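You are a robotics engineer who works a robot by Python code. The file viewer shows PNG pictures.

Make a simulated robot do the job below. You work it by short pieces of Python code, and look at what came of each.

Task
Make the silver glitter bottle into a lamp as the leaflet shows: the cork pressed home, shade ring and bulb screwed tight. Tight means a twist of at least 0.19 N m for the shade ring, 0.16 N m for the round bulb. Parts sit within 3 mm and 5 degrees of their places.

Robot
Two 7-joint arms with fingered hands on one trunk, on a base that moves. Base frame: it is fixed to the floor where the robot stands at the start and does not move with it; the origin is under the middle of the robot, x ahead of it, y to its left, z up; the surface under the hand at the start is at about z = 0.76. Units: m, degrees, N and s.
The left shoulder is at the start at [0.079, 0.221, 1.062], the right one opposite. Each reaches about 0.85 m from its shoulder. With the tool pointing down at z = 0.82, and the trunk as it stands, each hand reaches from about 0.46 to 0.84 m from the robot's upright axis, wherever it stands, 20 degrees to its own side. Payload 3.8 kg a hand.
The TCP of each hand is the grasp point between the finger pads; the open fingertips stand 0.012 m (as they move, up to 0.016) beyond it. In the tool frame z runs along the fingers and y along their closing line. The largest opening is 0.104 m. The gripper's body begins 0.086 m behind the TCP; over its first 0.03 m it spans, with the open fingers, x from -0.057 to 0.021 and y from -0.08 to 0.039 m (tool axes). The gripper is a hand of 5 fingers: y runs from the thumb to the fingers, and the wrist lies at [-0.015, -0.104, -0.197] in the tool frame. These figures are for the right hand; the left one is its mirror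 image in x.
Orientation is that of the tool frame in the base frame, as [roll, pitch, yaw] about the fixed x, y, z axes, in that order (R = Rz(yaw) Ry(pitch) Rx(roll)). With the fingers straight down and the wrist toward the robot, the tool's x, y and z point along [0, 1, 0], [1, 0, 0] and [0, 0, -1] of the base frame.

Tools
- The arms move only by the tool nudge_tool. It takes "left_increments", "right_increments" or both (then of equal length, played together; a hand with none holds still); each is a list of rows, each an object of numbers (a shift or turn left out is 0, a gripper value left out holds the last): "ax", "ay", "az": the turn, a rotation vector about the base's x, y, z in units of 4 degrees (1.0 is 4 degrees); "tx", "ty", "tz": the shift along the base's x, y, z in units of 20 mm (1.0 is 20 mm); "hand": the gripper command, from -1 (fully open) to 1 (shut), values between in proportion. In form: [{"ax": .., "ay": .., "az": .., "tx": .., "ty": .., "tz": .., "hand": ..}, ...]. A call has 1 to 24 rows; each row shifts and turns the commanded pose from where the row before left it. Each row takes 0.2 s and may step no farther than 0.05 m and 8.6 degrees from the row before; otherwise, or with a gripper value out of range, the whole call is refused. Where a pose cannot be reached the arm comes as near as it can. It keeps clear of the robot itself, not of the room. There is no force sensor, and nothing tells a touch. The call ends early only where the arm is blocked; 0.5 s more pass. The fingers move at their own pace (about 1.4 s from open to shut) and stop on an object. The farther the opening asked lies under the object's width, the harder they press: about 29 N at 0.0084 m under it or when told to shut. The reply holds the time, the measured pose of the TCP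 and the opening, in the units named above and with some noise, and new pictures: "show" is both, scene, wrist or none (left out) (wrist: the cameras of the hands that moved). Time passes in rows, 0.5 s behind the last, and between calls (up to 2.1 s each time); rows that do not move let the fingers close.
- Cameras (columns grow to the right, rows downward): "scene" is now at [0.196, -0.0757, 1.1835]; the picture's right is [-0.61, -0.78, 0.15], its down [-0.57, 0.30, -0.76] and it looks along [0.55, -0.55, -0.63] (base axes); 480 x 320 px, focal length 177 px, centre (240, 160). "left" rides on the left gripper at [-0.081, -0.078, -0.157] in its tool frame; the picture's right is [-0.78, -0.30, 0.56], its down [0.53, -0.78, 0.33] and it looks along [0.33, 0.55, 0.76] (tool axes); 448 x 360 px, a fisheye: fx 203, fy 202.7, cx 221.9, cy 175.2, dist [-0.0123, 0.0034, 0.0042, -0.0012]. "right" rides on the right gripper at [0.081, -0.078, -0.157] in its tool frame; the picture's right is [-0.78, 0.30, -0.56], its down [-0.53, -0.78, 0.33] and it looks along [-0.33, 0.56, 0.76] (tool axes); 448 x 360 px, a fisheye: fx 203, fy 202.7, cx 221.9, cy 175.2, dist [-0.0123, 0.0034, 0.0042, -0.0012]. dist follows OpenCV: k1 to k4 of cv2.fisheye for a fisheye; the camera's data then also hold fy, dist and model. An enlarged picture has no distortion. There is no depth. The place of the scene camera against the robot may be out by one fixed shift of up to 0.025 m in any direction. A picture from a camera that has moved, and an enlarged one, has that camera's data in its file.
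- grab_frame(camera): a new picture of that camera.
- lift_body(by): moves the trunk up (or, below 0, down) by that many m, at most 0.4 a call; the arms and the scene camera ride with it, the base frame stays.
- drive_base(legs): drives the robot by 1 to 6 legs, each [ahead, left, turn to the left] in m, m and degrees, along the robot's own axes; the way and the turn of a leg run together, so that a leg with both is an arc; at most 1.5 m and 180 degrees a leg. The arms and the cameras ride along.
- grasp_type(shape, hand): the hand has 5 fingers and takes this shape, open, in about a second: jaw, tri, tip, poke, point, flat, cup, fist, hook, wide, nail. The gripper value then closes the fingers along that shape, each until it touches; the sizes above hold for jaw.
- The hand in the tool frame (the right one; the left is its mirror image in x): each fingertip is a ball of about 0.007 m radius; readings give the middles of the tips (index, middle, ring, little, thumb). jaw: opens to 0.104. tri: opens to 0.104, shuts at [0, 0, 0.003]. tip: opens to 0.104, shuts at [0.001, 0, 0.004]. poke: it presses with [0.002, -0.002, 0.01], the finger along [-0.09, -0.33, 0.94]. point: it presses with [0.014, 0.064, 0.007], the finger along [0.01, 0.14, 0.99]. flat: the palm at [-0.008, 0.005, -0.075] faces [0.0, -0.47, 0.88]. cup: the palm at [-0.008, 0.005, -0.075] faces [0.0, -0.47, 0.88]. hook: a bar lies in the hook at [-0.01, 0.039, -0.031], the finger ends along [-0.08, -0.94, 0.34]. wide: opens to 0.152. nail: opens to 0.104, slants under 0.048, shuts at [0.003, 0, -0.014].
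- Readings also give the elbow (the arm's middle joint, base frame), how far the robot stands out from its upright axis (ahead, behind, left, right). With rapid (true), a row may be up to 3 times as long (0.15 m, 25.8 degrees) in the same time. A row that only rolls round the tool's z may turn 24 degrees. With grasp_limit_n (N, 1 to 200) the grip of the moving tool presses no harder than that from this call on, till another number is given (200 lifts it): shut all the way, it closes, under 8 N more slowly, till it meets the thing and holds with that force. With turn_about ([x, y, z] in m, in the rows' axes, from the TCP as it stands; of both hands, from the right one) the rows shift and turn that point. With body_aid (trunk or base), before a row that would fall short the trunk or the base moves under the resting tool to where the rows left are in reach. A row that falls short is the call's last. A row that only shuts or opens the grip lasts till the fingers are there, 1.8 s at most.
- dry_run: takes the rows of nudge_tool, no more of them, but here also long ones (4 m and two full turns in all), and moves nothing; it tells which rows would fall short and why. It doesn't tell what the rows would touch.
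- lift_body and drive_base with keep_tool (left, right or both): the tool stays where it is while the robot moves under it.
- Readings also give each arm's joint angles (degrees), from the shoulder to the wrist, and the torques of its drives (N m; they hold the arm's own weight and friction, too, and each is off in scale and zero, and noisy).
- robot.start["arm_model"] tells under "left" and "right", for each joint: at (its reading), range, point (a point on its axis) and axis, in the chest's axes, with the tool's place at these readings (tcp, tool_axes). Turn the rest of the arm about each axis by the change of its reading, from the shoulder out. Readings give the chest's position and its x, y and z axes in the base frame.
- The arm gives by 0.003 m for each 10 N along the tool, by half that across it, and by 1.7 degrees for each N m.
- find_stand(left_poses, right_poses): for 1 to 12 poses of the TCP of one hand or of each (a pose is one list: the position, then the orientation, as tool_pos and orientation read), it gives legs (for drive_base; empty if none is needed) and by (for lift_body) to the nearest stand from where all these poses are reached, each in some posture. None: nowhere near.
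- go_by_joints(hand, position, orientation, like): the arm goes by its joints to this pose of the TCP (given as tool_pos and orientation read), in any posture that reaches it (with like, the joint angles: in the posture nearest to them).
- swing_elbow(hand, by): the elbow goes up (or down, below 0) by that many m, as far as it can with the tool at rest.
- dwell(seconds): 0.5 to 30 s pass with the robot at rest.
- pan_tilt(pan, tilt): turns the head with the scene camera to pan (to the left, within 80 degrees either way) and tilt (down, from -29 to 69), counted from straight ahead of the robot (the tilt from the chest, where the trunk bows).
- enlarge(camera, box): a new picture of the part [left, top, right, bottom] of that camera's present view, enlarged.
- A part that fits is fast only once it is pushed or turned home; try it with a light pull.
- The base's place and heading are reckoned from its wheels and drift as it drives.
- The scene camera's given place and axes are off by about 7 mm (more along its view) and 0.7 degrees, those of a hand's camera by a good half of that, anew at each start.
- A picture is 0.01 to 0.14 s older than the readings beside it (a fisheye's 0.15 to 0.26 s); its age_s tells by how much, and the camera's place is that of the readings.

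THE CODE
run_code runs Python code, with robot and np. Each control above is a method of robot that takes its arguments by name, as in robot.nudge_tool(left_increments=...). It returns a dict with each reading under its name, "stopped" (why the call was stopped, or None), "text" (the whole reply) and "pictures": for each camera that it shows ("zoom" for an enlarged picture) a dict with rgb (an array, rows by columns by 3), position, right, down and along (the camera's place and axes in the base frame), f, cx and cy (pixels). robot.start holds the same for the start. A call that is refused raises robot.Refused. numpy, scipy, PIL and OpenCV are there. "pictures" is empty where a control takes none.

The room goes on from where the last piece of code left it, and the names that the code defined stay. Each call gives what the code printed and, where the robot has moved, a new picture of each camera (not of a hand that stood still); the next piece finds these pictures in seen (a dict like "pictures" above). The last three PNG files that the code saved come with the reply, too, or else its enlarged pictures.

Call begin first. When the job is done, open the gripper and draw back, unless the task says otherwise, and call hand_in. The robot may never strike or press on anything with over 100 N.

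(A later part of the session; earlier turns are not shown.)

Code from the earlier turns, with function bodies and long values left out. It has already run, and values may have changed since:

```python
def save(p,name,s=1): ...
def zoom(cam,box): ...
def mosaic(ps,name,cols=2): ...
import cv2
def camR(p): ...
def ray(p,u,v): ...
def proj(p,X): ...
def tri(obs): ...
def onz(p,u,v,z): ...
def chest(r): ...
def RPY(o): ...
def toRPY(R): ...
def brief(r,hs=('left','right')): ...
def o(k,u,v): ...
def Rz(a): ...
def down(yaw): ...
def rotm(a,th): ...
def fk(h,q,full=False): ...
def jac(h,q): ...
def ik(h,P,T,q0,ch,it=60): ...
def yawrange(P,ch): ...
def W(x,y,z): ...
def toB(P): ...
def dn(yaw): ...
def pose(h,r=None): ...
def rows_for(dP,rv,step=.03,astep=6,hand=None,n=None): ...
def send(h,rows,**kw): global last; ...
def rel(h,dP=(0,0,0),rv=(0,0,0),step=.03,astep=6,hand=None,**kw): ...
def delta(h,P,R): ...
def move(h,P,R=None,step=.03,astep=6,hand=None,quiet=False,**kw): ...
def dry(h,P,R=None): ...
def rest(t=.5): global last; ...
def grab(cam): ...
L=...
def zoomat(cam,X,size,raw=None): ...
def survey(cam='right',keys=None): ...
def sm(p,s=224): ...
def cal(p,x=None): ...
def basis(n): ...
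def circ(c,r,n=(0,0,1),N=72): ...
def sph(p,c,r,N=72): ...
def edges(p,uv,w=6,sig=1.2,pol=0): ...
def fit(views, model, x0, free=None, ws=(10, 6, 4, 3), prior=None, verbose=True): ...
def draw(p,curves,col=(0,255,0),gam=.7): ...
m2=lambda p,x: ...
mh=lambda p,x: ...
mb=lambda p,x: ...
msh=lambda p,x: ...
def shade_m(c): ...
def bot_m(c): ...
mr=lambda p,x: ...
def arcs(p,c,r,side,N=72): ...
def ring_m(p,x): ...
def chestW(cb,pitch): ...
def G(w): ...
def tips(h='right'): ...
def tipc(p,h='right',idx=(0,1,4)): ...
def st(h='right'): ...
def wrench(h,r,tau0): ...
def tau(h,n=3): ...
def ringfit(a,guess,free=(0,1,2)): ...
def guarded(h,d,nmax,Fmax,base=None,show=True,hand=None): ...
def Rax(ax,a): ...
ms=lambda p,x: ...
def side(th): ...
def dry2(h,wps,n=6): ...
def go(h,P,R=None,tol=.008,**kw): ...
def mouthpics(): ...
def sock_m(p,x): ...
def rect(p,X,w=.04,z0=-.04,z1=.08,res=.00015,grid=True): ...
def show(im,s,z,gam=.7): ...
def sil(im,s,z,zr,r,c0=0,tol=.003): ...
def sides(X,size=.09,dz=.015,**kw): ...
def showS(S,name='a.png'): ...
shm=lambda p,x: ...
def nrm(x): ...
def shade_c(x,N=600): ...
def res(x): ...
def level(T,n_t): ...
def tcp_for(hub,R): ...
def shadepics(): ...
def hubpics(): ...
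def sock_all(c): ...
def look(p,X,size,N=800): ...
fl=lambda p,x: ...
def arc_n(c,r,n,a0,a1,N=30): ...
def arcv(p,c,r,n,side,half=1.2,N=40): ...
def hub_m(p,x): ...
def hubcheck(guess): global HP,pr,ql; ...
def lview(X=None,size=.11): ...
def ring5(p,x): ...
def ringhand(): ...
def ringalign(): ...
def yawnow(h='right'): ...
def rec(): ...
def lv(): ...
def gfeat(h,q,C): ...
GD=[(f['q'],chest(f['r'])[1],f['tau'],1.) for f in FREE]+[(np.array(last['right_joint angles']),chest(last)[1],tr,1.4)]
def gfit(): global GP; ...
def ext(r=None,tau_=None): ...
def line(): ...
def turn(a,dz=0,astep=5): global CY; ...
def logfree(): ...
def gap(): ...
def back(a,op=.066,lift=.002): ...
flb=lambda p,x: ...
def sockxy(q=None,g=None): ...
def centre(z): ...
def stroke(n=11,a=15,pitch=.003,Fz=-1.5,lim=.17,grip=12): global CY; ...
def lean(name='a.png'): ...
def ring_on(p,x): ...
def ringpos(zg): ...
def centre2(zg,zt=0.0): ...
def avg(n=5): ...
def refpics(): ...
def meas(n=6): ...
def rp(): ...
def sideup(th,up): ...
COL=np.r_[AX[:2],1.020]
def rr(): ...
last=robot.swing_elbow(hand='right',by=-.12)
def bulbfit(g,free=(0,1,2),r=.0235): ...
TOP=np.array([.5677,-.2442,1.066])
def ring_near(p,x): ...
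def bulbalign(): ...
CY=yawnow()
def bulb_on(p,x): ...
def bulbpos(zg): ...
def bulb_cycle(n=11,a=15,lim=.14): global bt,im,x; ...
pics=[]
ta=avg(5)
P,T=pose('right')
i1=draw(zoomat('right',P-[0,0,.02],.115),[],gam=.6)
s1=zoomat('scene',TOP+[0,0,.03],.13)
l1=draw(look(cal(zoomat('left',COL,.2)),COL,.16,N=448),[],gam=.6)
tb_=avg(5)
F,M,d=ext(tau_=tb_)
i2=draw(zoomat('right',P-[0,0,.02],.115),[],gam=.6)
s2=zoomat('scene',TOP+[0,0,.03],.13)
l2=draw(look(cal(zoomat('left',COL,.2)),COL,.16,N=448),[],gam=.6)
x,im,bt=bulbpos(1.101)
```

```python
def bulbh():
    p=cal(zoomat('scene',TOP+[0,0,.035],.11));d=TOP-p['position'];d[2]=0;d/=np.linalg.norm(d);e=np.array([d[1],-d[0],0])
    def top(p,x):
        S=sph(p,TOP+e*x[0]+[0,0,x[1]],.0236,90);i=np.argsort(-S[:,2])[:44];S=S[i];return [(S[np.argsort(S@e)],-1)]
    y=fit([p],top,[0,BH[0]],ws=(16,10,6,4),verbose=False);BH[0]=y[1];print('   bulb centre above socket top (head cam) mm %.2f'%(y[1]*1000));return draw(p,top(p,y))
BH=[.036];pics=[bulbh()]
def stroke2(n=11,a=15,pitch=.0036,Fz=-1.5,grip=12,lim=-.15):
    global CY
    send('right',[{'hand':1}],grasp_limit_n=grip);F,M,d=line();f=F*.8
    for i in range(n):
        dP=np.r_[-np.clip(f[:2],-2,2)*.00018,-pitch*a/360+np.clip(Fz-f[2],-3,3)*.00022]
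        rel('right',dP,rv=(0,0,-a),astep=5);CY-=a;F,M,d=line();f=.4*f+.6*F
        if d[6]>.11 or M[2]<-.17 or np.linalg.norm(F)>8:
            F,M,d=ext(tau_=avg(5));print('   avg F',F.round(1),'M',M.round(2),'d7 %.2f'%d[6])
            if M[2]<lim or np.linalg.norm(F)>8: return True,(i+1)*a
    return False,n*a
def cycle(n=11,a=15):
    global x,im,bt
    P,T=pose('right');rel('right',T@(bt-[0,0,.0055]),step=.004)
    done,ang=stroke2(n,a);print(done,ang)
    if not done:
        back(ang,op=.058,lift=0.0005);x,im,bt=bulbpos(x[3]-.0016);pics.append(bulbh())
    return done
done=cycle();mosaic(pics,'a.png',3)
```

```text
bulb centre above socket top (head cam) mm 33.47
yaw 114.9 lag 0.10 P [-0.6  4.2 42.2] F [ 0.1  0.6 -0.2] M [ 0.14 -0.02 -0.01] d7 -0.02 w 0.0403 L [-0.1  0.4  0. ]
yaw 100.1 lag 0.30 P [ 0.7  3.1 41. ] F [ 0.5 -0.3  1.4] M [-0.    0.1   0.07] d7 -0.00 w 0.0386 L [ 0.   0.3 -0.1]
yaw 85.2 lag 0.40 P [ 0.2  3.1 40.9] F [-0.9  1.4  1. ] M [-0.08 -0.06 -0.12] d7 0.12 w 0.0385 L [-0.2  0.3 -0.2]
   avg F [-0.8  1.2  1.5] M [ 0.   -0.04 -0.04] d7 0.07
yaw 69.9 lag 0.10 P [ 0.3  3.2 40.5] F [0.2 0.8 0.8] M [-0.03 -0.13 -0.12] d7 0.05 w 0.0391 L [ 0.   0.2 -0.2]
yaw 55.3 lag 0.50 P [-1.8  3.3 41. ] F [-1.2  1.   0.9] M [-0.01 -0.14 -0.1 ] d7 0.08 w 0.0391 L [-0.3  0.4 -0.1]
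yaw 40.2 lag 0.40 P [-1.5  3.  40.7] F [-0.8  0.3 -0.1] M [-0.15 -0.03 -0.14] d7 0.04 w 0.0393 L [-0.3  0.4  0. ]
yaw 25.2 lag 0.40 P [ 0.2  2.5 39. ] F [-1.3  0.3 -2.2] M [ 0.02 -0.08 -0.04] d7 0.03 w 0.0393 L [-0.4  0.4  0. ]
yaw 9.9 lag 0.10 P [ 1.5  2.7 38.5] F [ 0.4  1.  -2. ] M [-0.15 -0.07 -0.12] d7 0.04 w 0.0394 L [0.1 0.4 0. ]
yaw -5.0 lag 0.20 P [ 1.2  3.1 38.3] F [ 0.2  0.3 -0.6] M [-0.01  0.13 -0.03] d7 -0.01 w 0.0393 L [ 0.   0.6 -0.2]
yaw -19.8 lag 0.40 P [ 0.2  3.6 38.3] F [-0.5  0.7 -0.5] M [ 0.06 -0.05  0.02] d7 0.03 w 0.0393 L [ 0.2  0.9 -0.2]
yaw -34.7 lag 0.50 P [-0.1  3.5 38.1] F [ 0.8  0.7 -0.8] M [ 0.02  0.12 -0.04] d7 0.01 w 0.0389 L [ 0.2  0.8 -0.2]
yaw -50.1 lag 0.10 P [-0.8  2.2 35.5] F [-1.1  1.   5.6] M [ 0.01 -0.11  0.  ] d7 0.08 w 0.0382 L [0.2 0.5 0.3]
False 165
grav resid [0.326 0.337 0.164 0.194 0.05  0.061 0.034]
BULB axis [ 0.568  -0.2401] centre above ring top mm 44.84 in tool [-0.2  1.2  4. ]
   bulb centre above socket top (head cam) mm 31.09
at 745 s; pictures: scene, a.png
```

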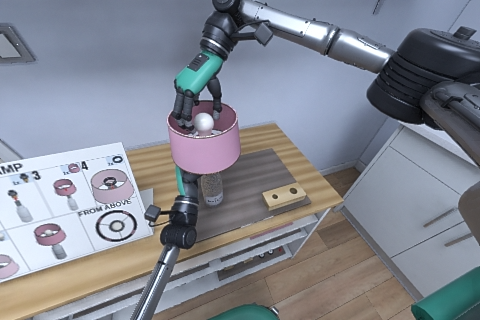

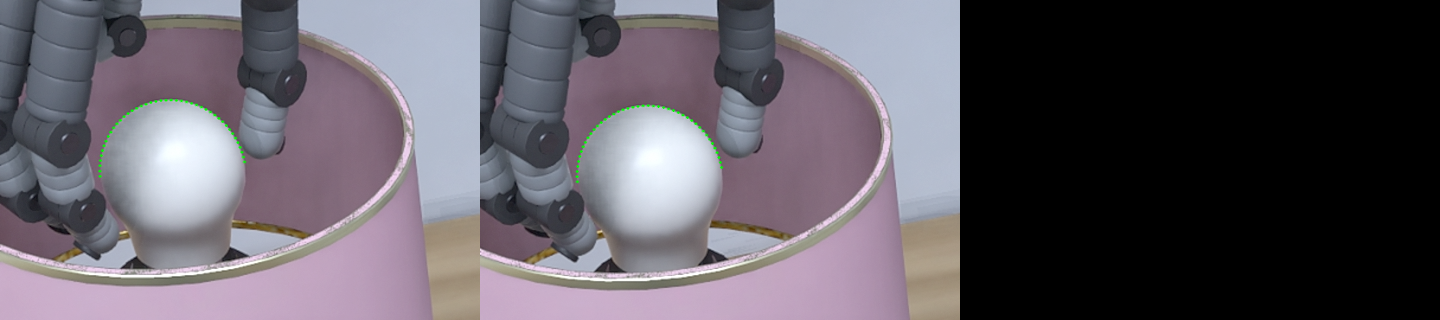

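```python
pics=[]
for k in range(2):
    done=cycle(n=14,a=11)
    if done:break
rest();P,T=pose('right');pics.append(draw(zoomat('right',P-[0,0,.02],.115),[],gam=.6));mosaic(pics,'a.png',3)
```

```text
yaw 115.0 lag 0.20 P [-0.1  3.9 38.7] F [ 0.6 -0.5  0.4] M [-0.02  0.05  0.02] d7 -0.01 w 0.0378 L [0.2 0.4 0.1]
yaw 104.2 lag 0.40 P [ 0.3  4.2 38.5] F [1.6 0.1 1.3] M [0.07 0.06 0.07] d7 -0.06 w 0.0383 L [ 0.4 -0.2  0. ]
yaw 93.3 lag 0.50 P [-0.1  3.6 38.4] F [-0.6 -0.9  0.7] M [ 0.03 -0.09 -0.02] d7 -0.03 w 0.0384 L [ 0.  -0.6 -0.1]
yaw 82.1 lag 0.30 P [-1.4  4.6 38.9] F [-0.5  0.2 -1.2] M [ 0.03 -0.03  0.  ] d7 -0.00 w 0.0384 L [ 0.  -0.2 -0.1]
yaw 71.1 lag 0.30 P [-1.9  4.4 38.7] F [-0.  -0.2 -1.4] M [0.03 0.11 0.11] d7 -0.04 w 0.0384 L [ 0.3 -0.5 -1.3]
yaw 60.2 lag 0.40 P [-1.2  4.6 38.5] F [-0.   0.3 -1.8] M [ 0.04 -0.06 -0.04] d7 0.02 w 0.0384 L [ 0.6 -0.3 -1.3]
yaw 49.0 lag 0.20 P [-0.3  3.6 38.1] F [-1.   0.1 -1.3] M [ 0.01 -0.02  0.02] d7 -0.02 w 0.0383 L [ 0.4 -0.3 -1.2]
yaw 38.0 lag 0.20 P [-1.1  3.1 38.5] F [-0.   0.9 -1.3] M [-0.06 -0.15 -0.14] d7 0.08 w 0.0383 L [ 0.7 -0.2 -1.2]
yaw 27.0 lag 0.20 P [-1.1  2.9 38.4] F [0.6 0.9 0.2] M [-0.18  0.04 -0.15] d7 0.05 w 0.038 L [ 0.6 -0.4 -1.3]
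yaw 16.1 lag 0.30 P [-1.3  3.1 38.4] F [0.6 1.5 0.8] M [-0.2  -0.03 -0.19] d7 0.11 w 0.038 L [ 0.6 -0.3 -1.2]
   avg F [0.5 0.5 0.9] M [-0.01  0.01 -0.02] d7 0.04
yaw 5.0 lag 0.20 P [-0.9  5.3 37. ] F [ 0.6  0.2 -0.4] M [-0.03  0.13 -0.08] d7 0.04 w 0.0382 L [ 0.6 -0.6 -1.2]
yaw -6.1 lag 0.10 P [-0.7  5.2 37. ] F [-0.6 -0.5 -1.4] M [-0.05  0.11 -0.05] d7 -0.06 w 0.0383 L [0.6 0.1 0.5]
yaw -17.2 lag -0.00 P [-1.4  3.3 37.4] F [-1.1 -2.2 -2.7] M [-0.07  0.09 -0.11] d7 -0.09 w 0.038 L [-1.  -0.5 -1.3]
yaw -28.3 lag -0.10 P [-1.4  5.  36.8] F [-1.1 -2.5 -1.2] M [ 0.12  0.03 -0.02] d7 -0.04 w 0.038 L [-1.  -0.4 -1.1]
yaw -39.0 lag 0.20 P [-0.9  5.3 36.6] F [-0.2 -2.4 -0.8] M [-0.1  -0.01 -0.07] d7 -0.01 w 0.0383 L [-1.1 -0.4 -0.9]
False 154
grav resid [0.339 0.511 0.201 0.384 0.16  0.164 0.04 ]
BULB axis [ 0.5658 -0.2423] centre above ring top mm 46.59 in tool [ 1.  -6.7  0.2]
   bulb centre above socket top (head cam) mm 33.63
yaw 115.4 lag 0.60 P [-1.7  0.8 41.5] F [ 1.9 -3.5  1.3] M [ 0.02  0.   -0.03] d7 -0.06 w 0.0487 L [ 0.9 -2.   0. ]
yaw 104.8 lag 1.00 P [-3.  -0.2 42.1] F [ 3.1 -3.4 -0.5] M [ 0.08 -0.13 -0.22] d7 -0.06 w 0.0487 L [ 1.1 -2.   0.1]
   avg F [ 3.3 -3.9 -0.3] M [ 0.12 -0.   -0.1 ] d7 -0.09
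yaw 93.7 lag 0.90 P [-2.1  1.5 41. ] F [ 3.9 -4.1 -1.7] M [ 0.01 -0.12 -0.22] d7 -0.11 w 0.0486 L [ 0.9 -1.2 -0.5]
   avg F [ 4.7 -4.1 -0.5] M [ 0.07  0.01 -0.08] d7 -0.16
yaw 82.8 lag 1.00 P [-2.  2. 41.] F [ 5.3 -4.6 -1.1] M [ 0.12  0.05 -0.06] d7 -0.17 w 0.0485 L [ 1.8 -1.1  0.3]
yaw 72.1 lag 1.30 P [-3.4  3.3 41.3] F [ 6.6 -7.3 -1.6] M [ 0.12 -0.07 -0.18] d7 -0.23 w 0.0485 L [ 1.9 -2.2  0.3]
   avg F [ 7.9 -7.6 -2.6] M [ 0.11  0.02 -0.14] d7 -0.27
True 44
at 792 s; pictures: scene, right, left, a.png
```

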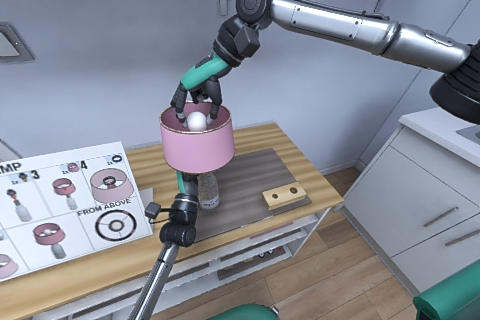

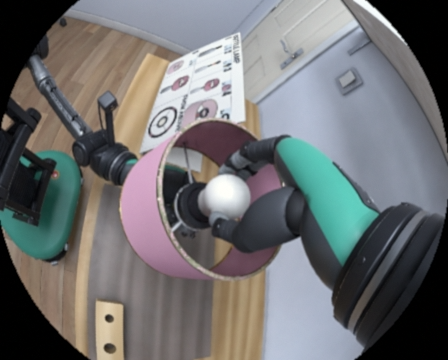

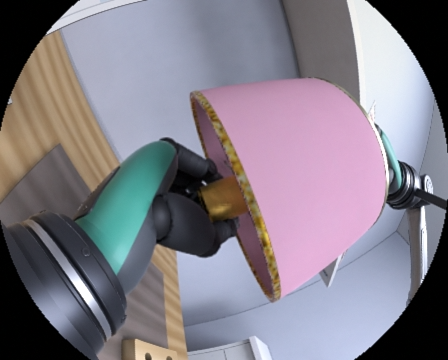

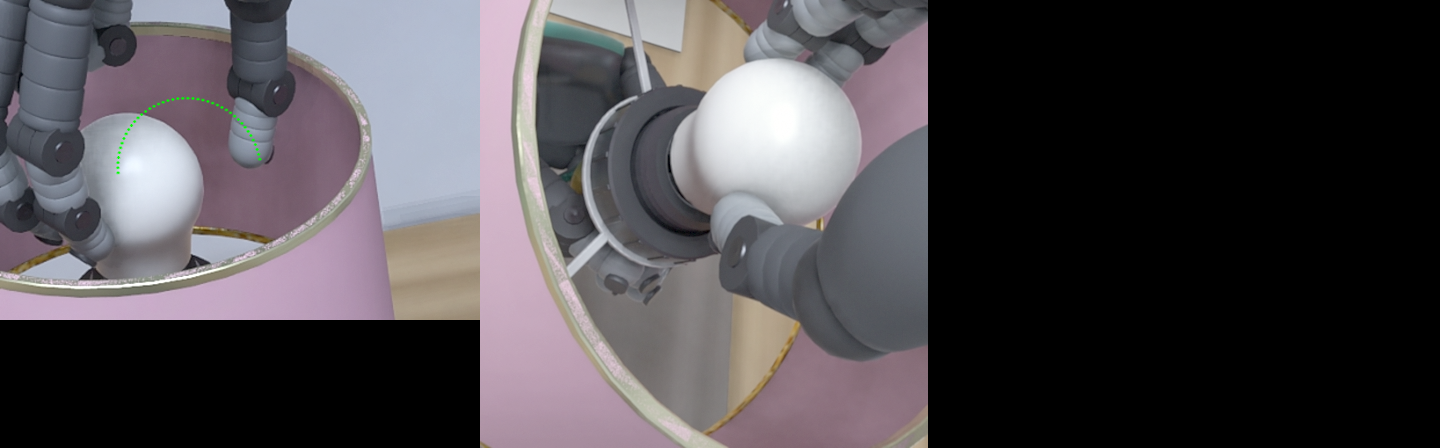

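```python
del GD[-6:];gfit()
F,M,d=ext(tau_=avg(4));print(F.round(1),M.round(2));st();st('left');print(last['left_fingertips']);print(tips('left')-COL);print(last['right_fingertips'])
lean('b.png')
mosaic([draw(look(cal(zoomat('left',COL,.22)),COL,.2,N=640),[],gam=.6),cv2.resize(zoomat('scene',COL-[0,0,.07],.42)['rgb'],(960,640))],'a.png')
```

```text
grav resid [0.326 0.337 0.164 0.194 0.05  0.061 0.034]
[ 6.8 -6.8 -2.7] [ 0.12  0.02 -0.12]
[0.5631, -0.2407, 1.1075] [-179.9, -0.1, 143.5] w 0.0483 tau [15.61, 3.97, 6.79, -5.82, -1.65, 1.08, -0.34]
[0.5698, -0.2461, 1.0178] [0.9, 65.1, -83.6] w 0.011 tau [6.09, -4.85, 0.43, 7.86, 0.06, 1.68, 0.34]
[[-0.004, 0.0098, 0.0023], [0.0099, 0.0023, -0.0002], [0.0269, 0.0089, -0.0025], [0.0435, 0.0049, -0.014], [0.0012, -0.0092, 0.0008]]
[[ 0.0117 -0.0014  0.0025]
 [ 0.0047 -0.0056 -0.0112]
 [ 0.0118 -0.01   -0.0276]
 [ 0.0077 -0.007  -0.0475]
 [-0.0071 -0.004  -0.003 ]]
[[0.0107, 0.0416, 0.0036], [-0.0065, 0.0456, 0.0041], [-0.0254, -0.0045, -0.0656], [-0.0367, -0.0046, -0.0702], [0.0011, -0.0105, 0.0013]]
at 794 s; pictures: scene, b.png, a.png
```

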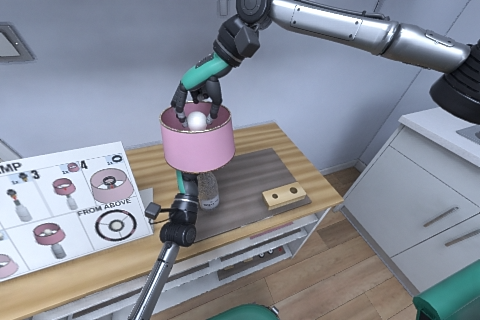

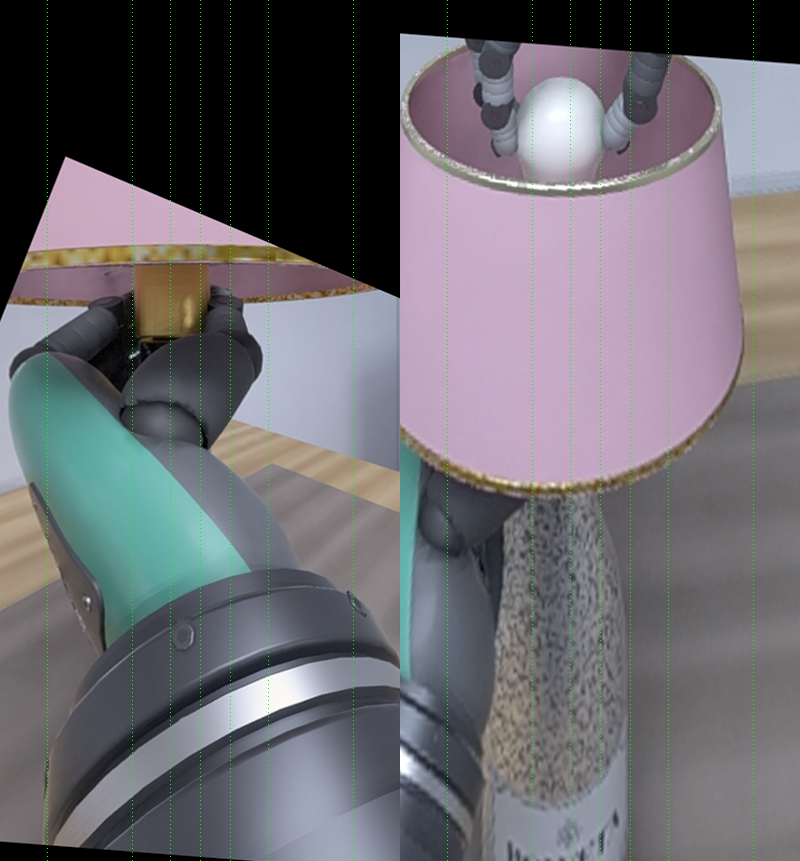

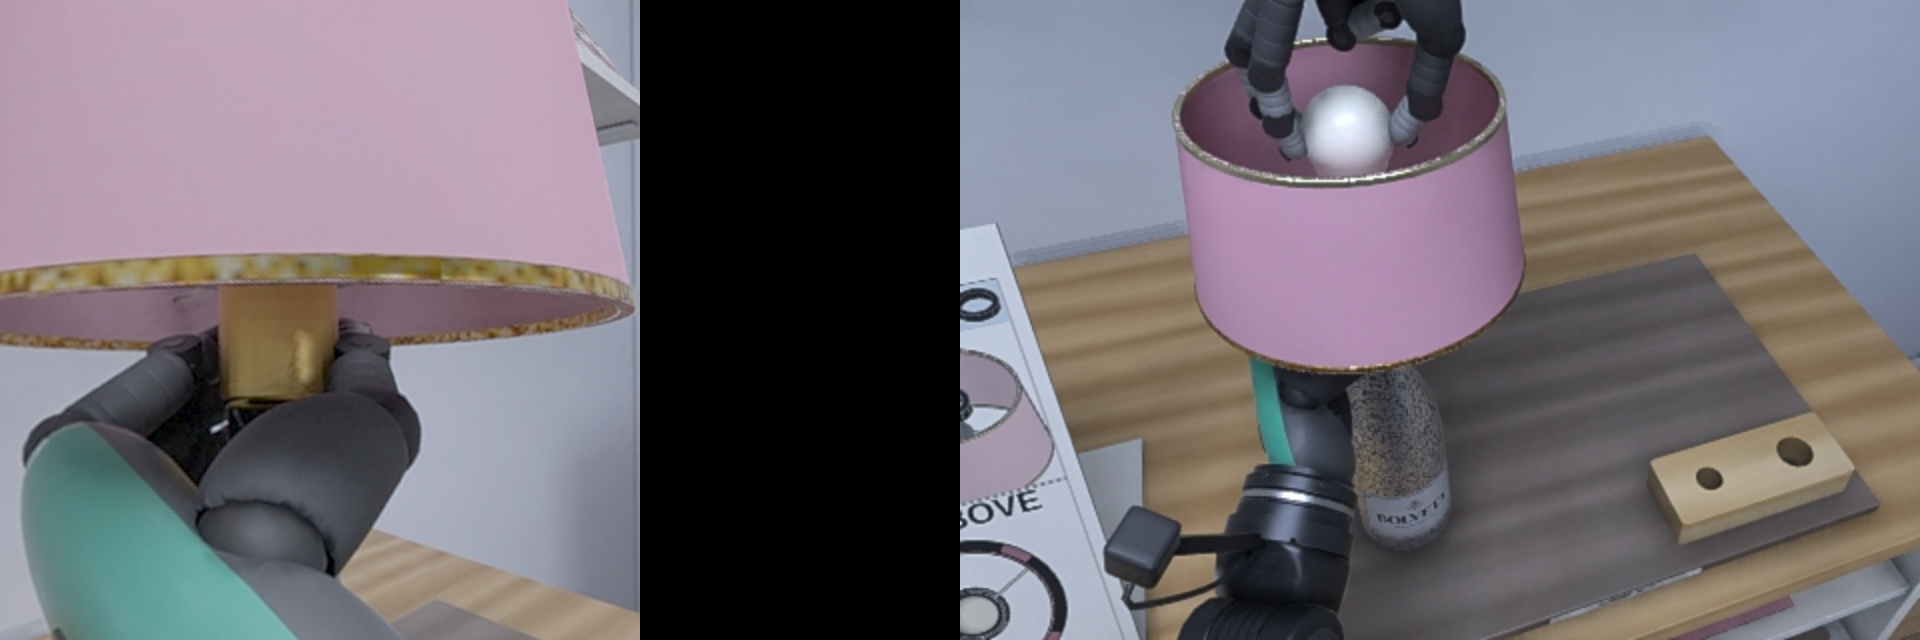

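```python
P,T=pose('right')
for i in range(3):
    rel('right',T@np.array([0,.004,0]),step=.002);F,M,d=ext(tau_=avg(2));print(F.round(1),M.round(2),np.array(last['right_fingertips'])[[0,1,4]].tolist())
    if F@T[:,1]>-1.5:break
send('right',[{'hand':G(w)} for w in(.04,.045,.05,.055,.06,.066)]+[{'hand':G(.066)}]);F,M,d=ext(tau_=avg(3));print(F.round(1),M.round(2),np.array(last['right_fingertips'])[[0,1,4]].tolist())
st();st('left');print(last['left_fingertips'])
P,T=pose('right');save(draw(zoomat('right',P-[0,0,.02],.16),[],gam=.6),'a.png',1.7)
```

```text
[ 8.2 -4.9 -3.2] [ 0.11  0.04 -0.09] [[0.0107, 0.0416, 0.0036], [-0.0065, 0.0456, 0.0041], [0.0012, -0.0113, 0.0019]]
[-1.1 -1.4 -0.4] [-0.05  0.04  0.02] [[0.0086, 0.0446, 0.0039], [-0.0099, 0.0408, 0.0039], [-0.0004, -0.0408, 0.0027]]
[0.5687, -0.2423, 1.1062] [-179.8, -0.1, 142.5] w 0.0688 tau [16.05, 0.99, 7.04, -2.35, -0.07, 0.12, -0.13]
[0.5695, -0.2439, 1.0169] [0.9, 65.6, -83.4] w 0.011 tau [9.64, -6.74, 3.0, 9.17, 0.58, 1.68, 0.39]
[[-0.0107, 0.0031, 0.0012], [0.0099, 0.0023, -0.0002], [0.0269, 0.0089, -0.0025], [0.0413, 0.0037, -0.0137], [-0.0005, -0.0109, 0.0014]]
at 800 s; pictures: scene, right, a.png
```

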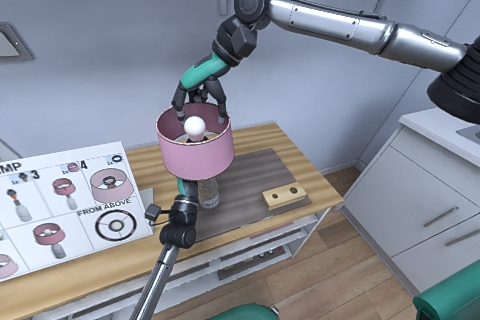

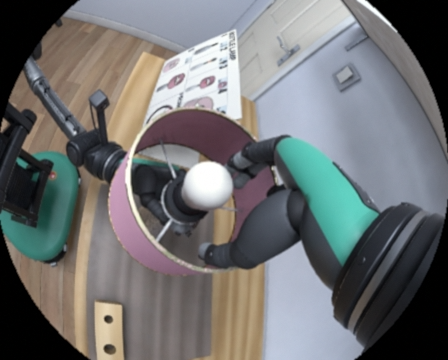

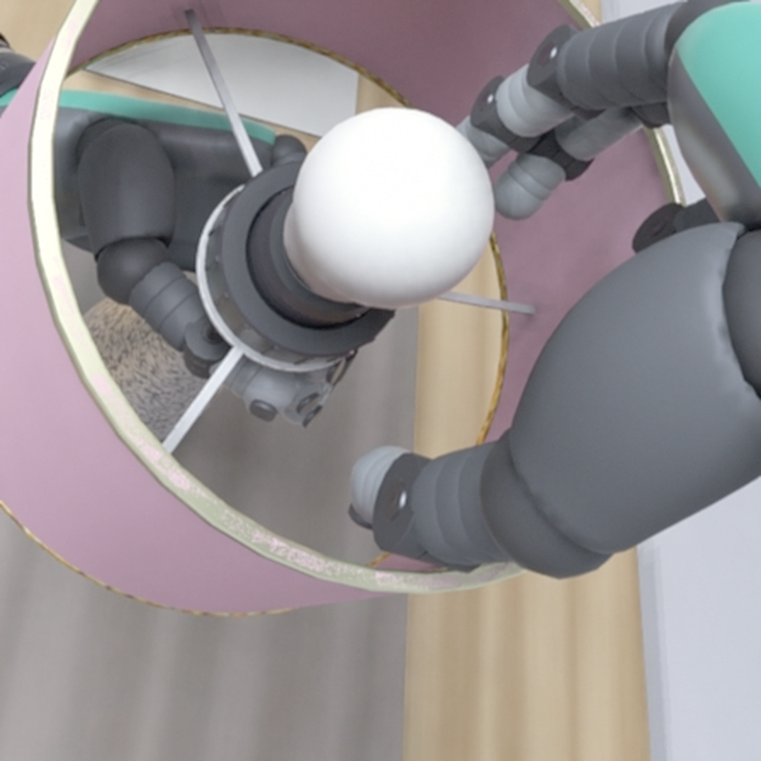

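```python
P,T=pose('right');pr=cal(zoomat('right',P-[0,0,.02],.16))
ps=cal(zoomat('scene',COL-[0,0,.05],.42));pl=cal(zoomat('left',COL,.26))
o_,d=ray(pr,394/1.7,208/1.7);g=o_+d*.175
xb=fit([pr],mb,np.r_[g,.0236],free=[0,1,2],ws=(16,10,6,4));print('bulb',xb,'in tool',T.T@(xb[:3]-P))
save(cv2.resize(draw(ps,[sph(ps,xb[:3],.0236)]),None,fx=3,fy=3),'a.png')
save(draw(look(pl,COL,.24,N=800),[],gam=.6),'b.png')
pb=cal(zoomat('scene',np.r_[COL[:2],.80]+[0,.02,0],.16));save(cv2.resize(draw(pb,[circ(np.r_[L['mouth'][:2],.773],.033)]),None,fx=2,fy=2),'c.png')
```

```text
fit [ 0.5623 -0.2151  1.1013  0.0236] med px 0.19 n 64
bulb [ 0.5623 -0.2151  1.1013  0.0236] in tool [0.0216 0.0177 0.0049]
at 800 s; pictures: a.png, b.png, c.png
```

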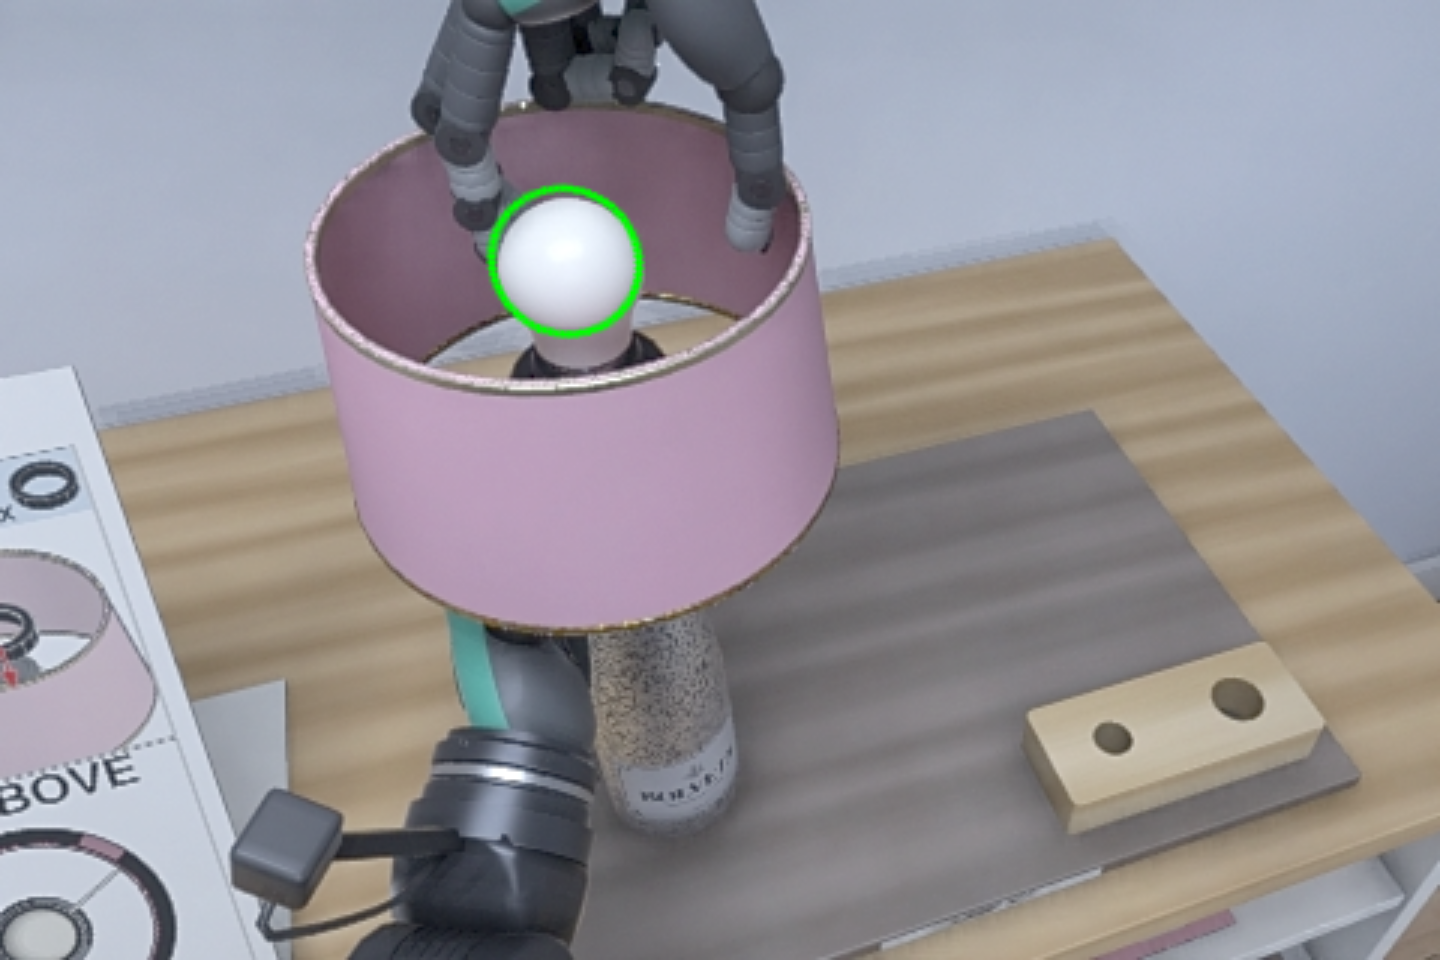

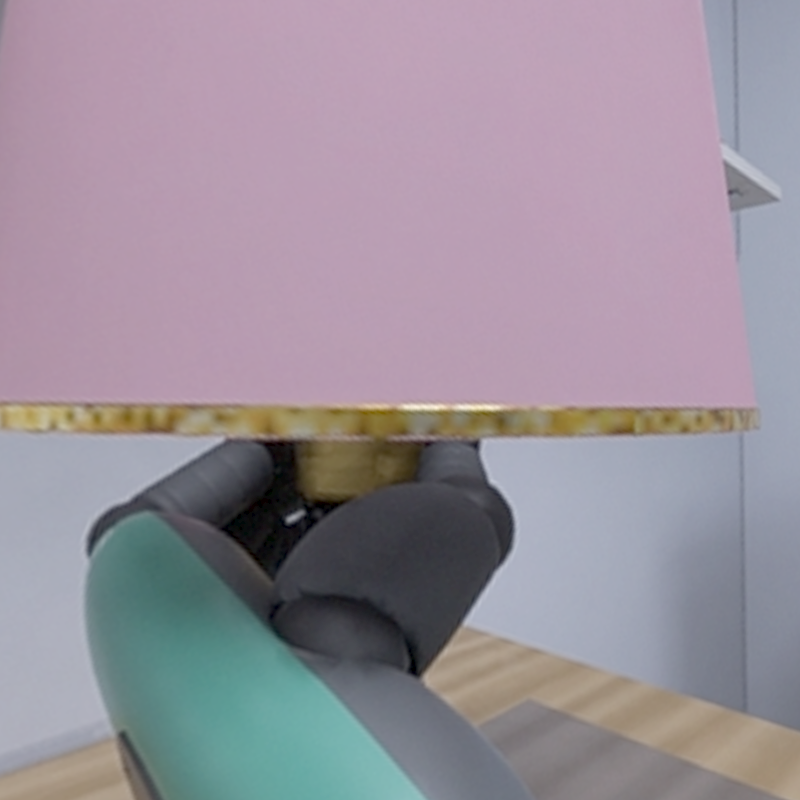

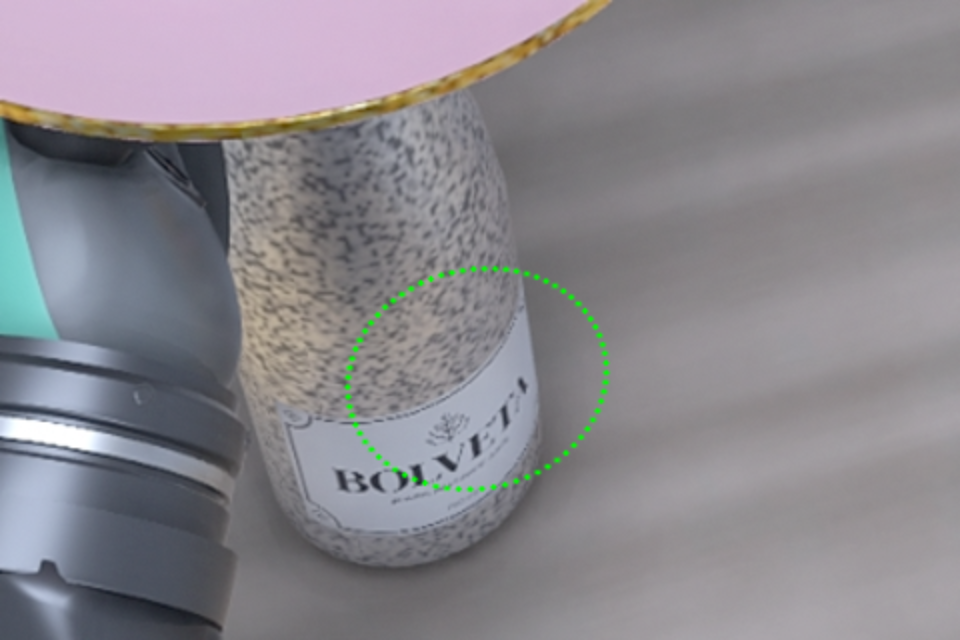

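```python
print('base',onz(pb,206,230,.773))
P,T=pose('right');rel('right',T@np.array([.004,.012,0]),step=.003);rel('right',T@np.array([.017,.006,0]),step=.004);rest()
def bulbtool(g):
    rest();P,T=pose('right');p=cal(zoomat('right',P-[0,0,.015],.13))
    def m(p,x):
        S=sph(p,x[:3],.0236,90)
        if '_i' not in p:
            uv=proj(p,S);c=uv.mean(0);a=np.degrees(np.arctan2(-(uv[:,1]-c[1]),uv[:,0]-c[0]));a=(a+100)%360-100
            k=np.where(((a>-5)&(a<150)))[0];k2=np.where((a>225)|(a<-75))[0];p['_i']=(k[np.argsort(a[k])],k2[np.argsort((a[k2])%360)])
        return [(S[i],-1) for i in p['_i']]
    x=fit([p],m,g,ws=(24,16,10,6,4),prior=lambda x:np.array([(x[2]-g[2])/.001]));bt=T.T@(x-P);print('bulb in tool',(bt*1000).round(1))
    return x,bt,draw(p,m(p,x),gam=.7)
xb,bt,im=bulbtool(np.r_[xb[:2],1.100]);save(im,'a.png',1.7);F,M,d=ext(tau_=avg(2));print(F.round(1));st('left')
```

```text
base [ 0.5573 -0.2215  0.773 ]
fit [ 0.5658 -0.2113  1.1012] med px 0.24 n 47
bulb in tool [-1.2  5.3  4. ]
[-0.  -0.1 -0.1]
[0.5696, -0.2442, 1.018] [1.2, 65.0, -83.1] w 0.0113 tau [9.45, -6.9, 0.54, 8.62, 0.09, 1.16, 0.36]
at 805 s; pictures: scene, right, a.png
```

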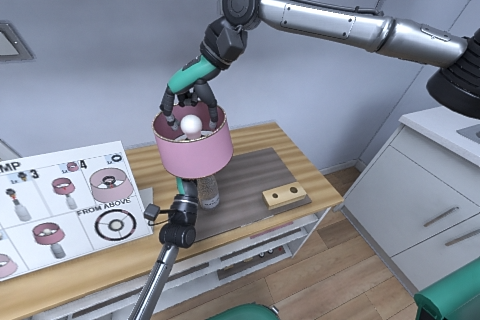

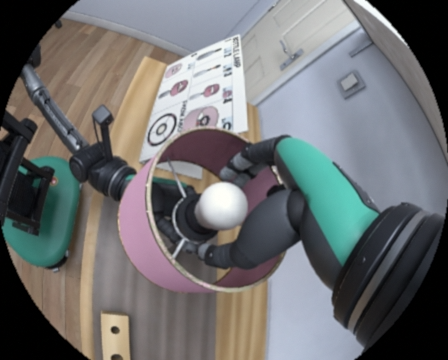

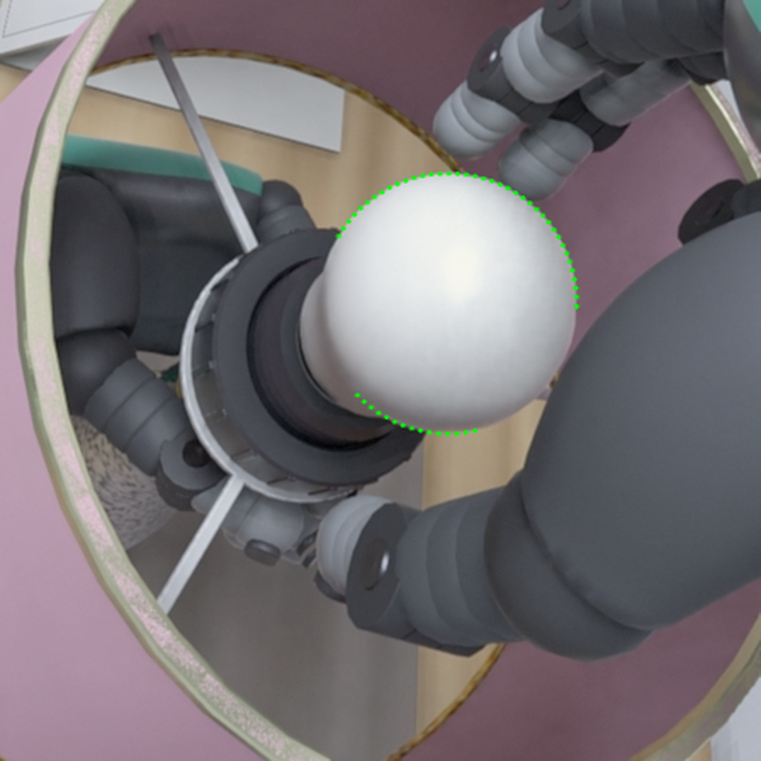

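```python
P,T=pose('right');rel('right',T@(bt-[0,0,.0045]),step=.003)
send('right',[{'hand':G(.05)}]);send('right',[{'hand':1}],grasp_limit_n=7);rest(1);st();print(ext(tau_=avg(2))[0].round(1))
send('left',[{'hand':G(w)} for w in(.008,.012,.016,.02,.025,.03,.036,.042,.05,.058)]+[{'hand':G(.058)}]);rest(1);st('left');print(last['left_fingertips'])
F,M,d=ext(tau_=avg(3));print(F.round(1),M.round(2));st()
def basepos(g):
    p=cal(zoomat('scene',np.r_[g[:2],.80],.16))
    m=lambda p,x:[(arcv(p,np.r_[x[:2],.7765],.0305,[0,0,1],'near',1.2),0)]
    y=fit([p],m,g[:2],ws=(10,7,5,3));return y,draw(p,m(p,y)+[circ(np.r_[y,z],.033,N=40) for z in(.80,.84)])
by,im=basepos(np.array([.557,-.2215]));lean('b.png');save(im,'a.png',2)
```

```text
[0.5676, -0.2118, 1.105] [-179.9, -0.1, 142.6] w 0.0413 tau [16.51, 0.29, 8.04, -2.2, 0.41, 0.34, -0.07]
[-1.8 -0.3  0.9]
[0.5694, -0.2444, 1.0185] [-0.2, 64.9, -84.2] w 0.0569 tau [8.29, -5.2, 0.98, 7.44, -0.35, 0.89, -0.06]
[[-0.0056, 0.0362, 0.0037], [0.0113, 0.0362, 0.0046], [0.0283, 0.0357, 0.0003], [0.043, 0.0393, -0.0117], [-0.0007, -0.0372, 0.003]]
[0.2 0.7 1.7] [-0.05 -0.04 -0.04]
[0.5672, -0.2124, 1.105] [-179.8, -0.1, 142.5] w 0.0414 tau [17.15, 0.38, 8.6, -2.08, 0.32, 0.91, -0.04]
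fit [ 0.5561 -0.2196] med px 0.47 n 39
at 817 s; pictures: scene, right, left, b.png, a.png
```

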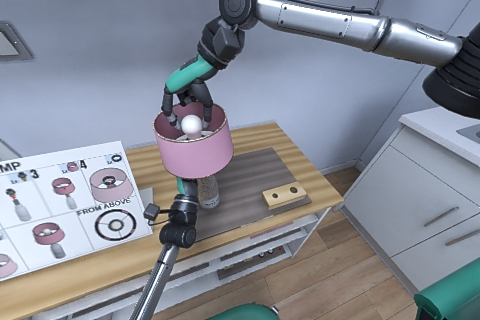

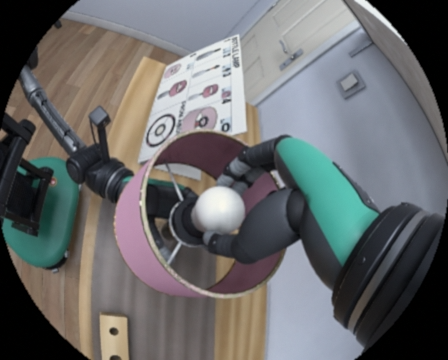

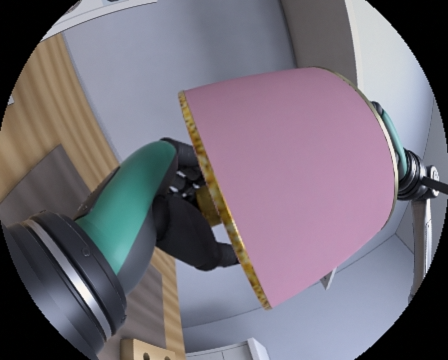

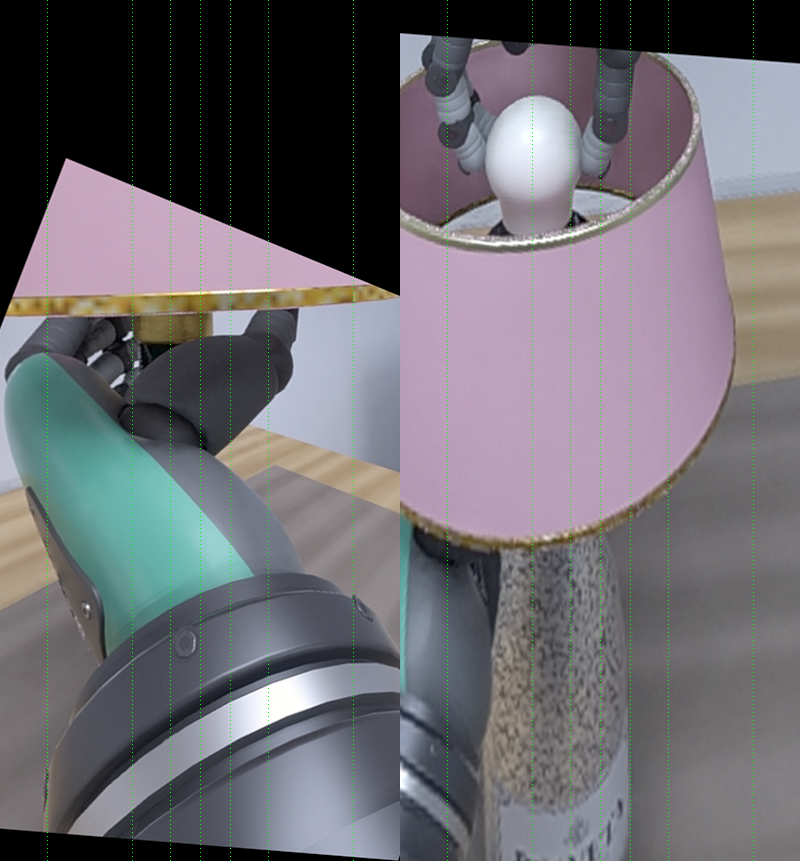

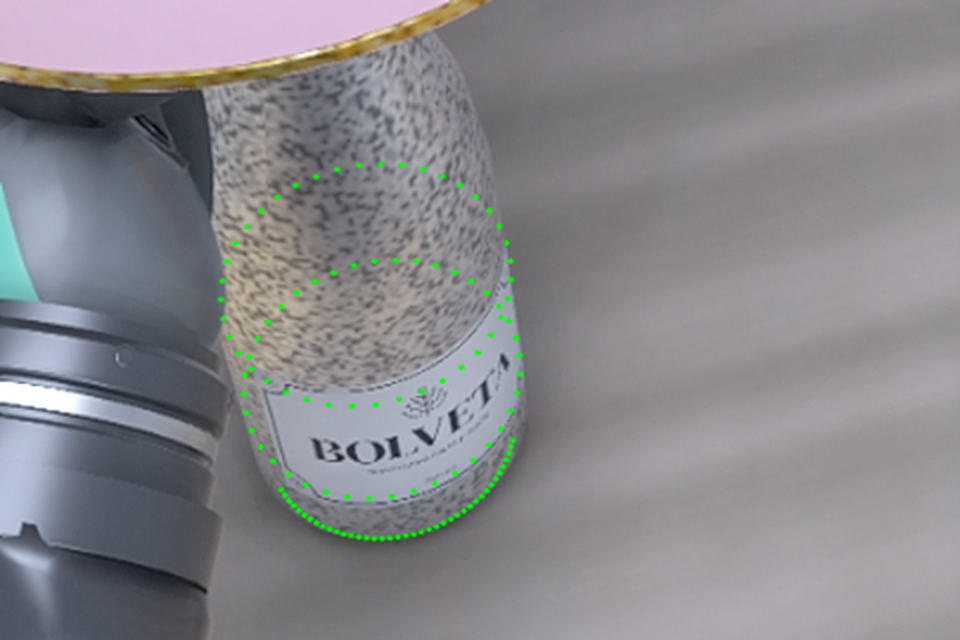

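```python
rel('left',(-.006,.022,-.006),step=.004);print(ext(tau_=avg(2))[0].round(1))
rel('right',(-.009,-.006,-.0015),step=.002);print(ext(tau_=avg(2))[0].round(1));st()
send('right',[{'hand':G(w)} for w in(.038,.041,.044,.048,.052,.058)]+[{'hand':G(.058)}]);rest(2)
print(ext(tau_=avg(2))[0].round(1))
xb,bt,im=bulbtool(np.r_[pose('right')[0][:2],1.100]);by,im2=basepos(by);mosaic([im,im2],'a.png');st();st('left')
```

```text
[0.4 0.9 1.3]
[-1.   0.1 -0.9]
[0.5584, -0.218, 1.1041] [180.0, -0.1, 142.6] w 0.0398 tau [15.23, 0.14, 7.25, -1.93, 0.3, 0.33, -0.08]
[-0. -0. -0.]
fit [ 0.5604 -0.2184  1.1009] med px 0.2 n 46
bulb in tool [-2.1  1.1  3. ]
fit [ 0.5556 -0.2201] med px 0.45 n 40
[0.558, -0.218, 1.1039] [-180.0, -0.1, 142.5] w 0.0579 tau [15.71, 0.36, 7.68, -2.12, 0.24, 0.61, -0.09]
[0.5615, -0.2215, 1.0127] [-0.2, 64.9, -84.2] w 0.0569 tau [7.61, -4.51, 0.88, 7.72, -0.37, 0.8, -0.08]
at 828 s; pictures: scene, right, left, a.png
```

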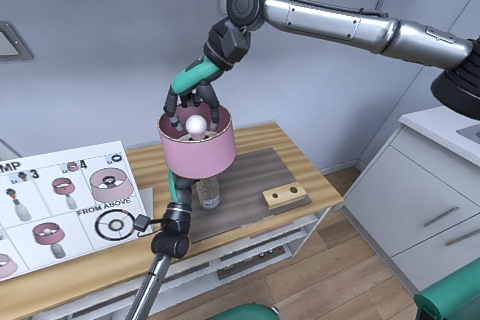

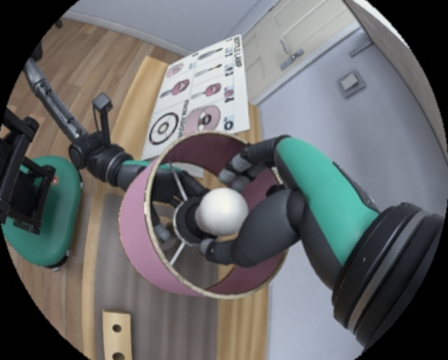

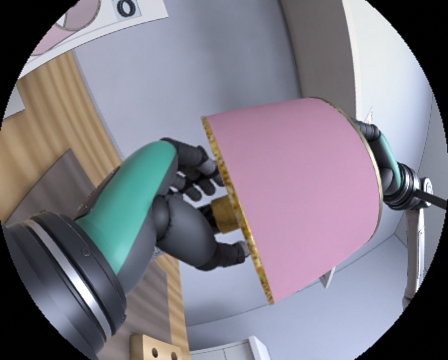

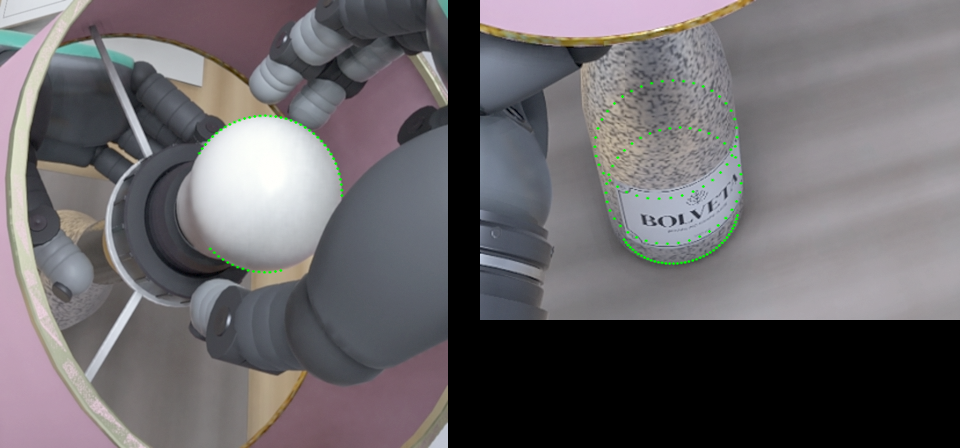

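```python
AX=np.array([.5600,-.2186,0]);R10=sideup(66,12);RL=side(66)
go('left',np.r_[AX[:2],.98]-.012*RL[:,2],R10,step=.008,astep=2.5)
send('left',[{'hand':-1}])
go('left',np.r_[AX[:2],.94]-.012*RL[:,2],RL,step=.008,astep=2.5)
go('left',np.r_[AX[:2],.89]-.006*RL[:,2],RL,step=.01);rest()
mo=np.r_[AX[:2],1.003]
q1=look(cal(zoomat('left',mo+[0,0,.01],.11)),mo+[0,0,.01],.12,N=700)
go('left',np.r_[AX[:2],.85]+.002*RL[:,2],RL,step=.01);go('left',np.r_[AX[:2],.85]+.002*RL[:,2],RL);rest()
q2_=look(cal(zoomat('left',mo+[0,0,.025],.11)),mo+[0,0,.025],.12,N=700)
mosaic([draw(q1,[],gam=.6),draw(q2_,[],gam=.6)],'a.png');print(ext()[0].round(1))
```

```text
left err mm [-0.371  -1.2573 -1.8   ] deg [-0.1166  0.1544  0.0827] q [-2.6, 5.8, -29.3, 102.3, 17.1, 6.0, 81.9] chest [0.1119, 0.0042, 1.2287]
left err mm [-1.971   1.9427  0.7   ] deg [ 0.1263 -0.1551  0.3   ] q [-4.0, 5.1, -27.6, 103.0, 13.7, -3.9, 77.5] chest [0.1121, 0.0042, 1.2287]
left err mm [ 1.3145 -0.1286  1.1   ] deg [ 0.003 -0.2   -0.3  ] q [-2.4, 5.0, -29.4, 92.8, 14.2, 5.2, 77.2] chest [0.1119, 0.0042, 1.2287]
left err mm [ 1.2952 -0.3905 -0.9   ] deg [-0.1721  0.2457  0.2   ] q [1.4, 4.9, -32.1, 81.6, 15.2, 13.1, 77.8] chest [0.1111, 0.007, 1.2327]
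left err mm [-0.4048  0.7095  0.3   ] deg [ 0.178  -0.0913 -0.3   ] q [1.4, 4.2, -31.8, 81.1, 15.3, 13.4, 77.7] chest [0.1111, 0.0069, 1.2327]
[ 0.   0.2 -0.2]
at 841 s; pictures: scene, left, a.png
```

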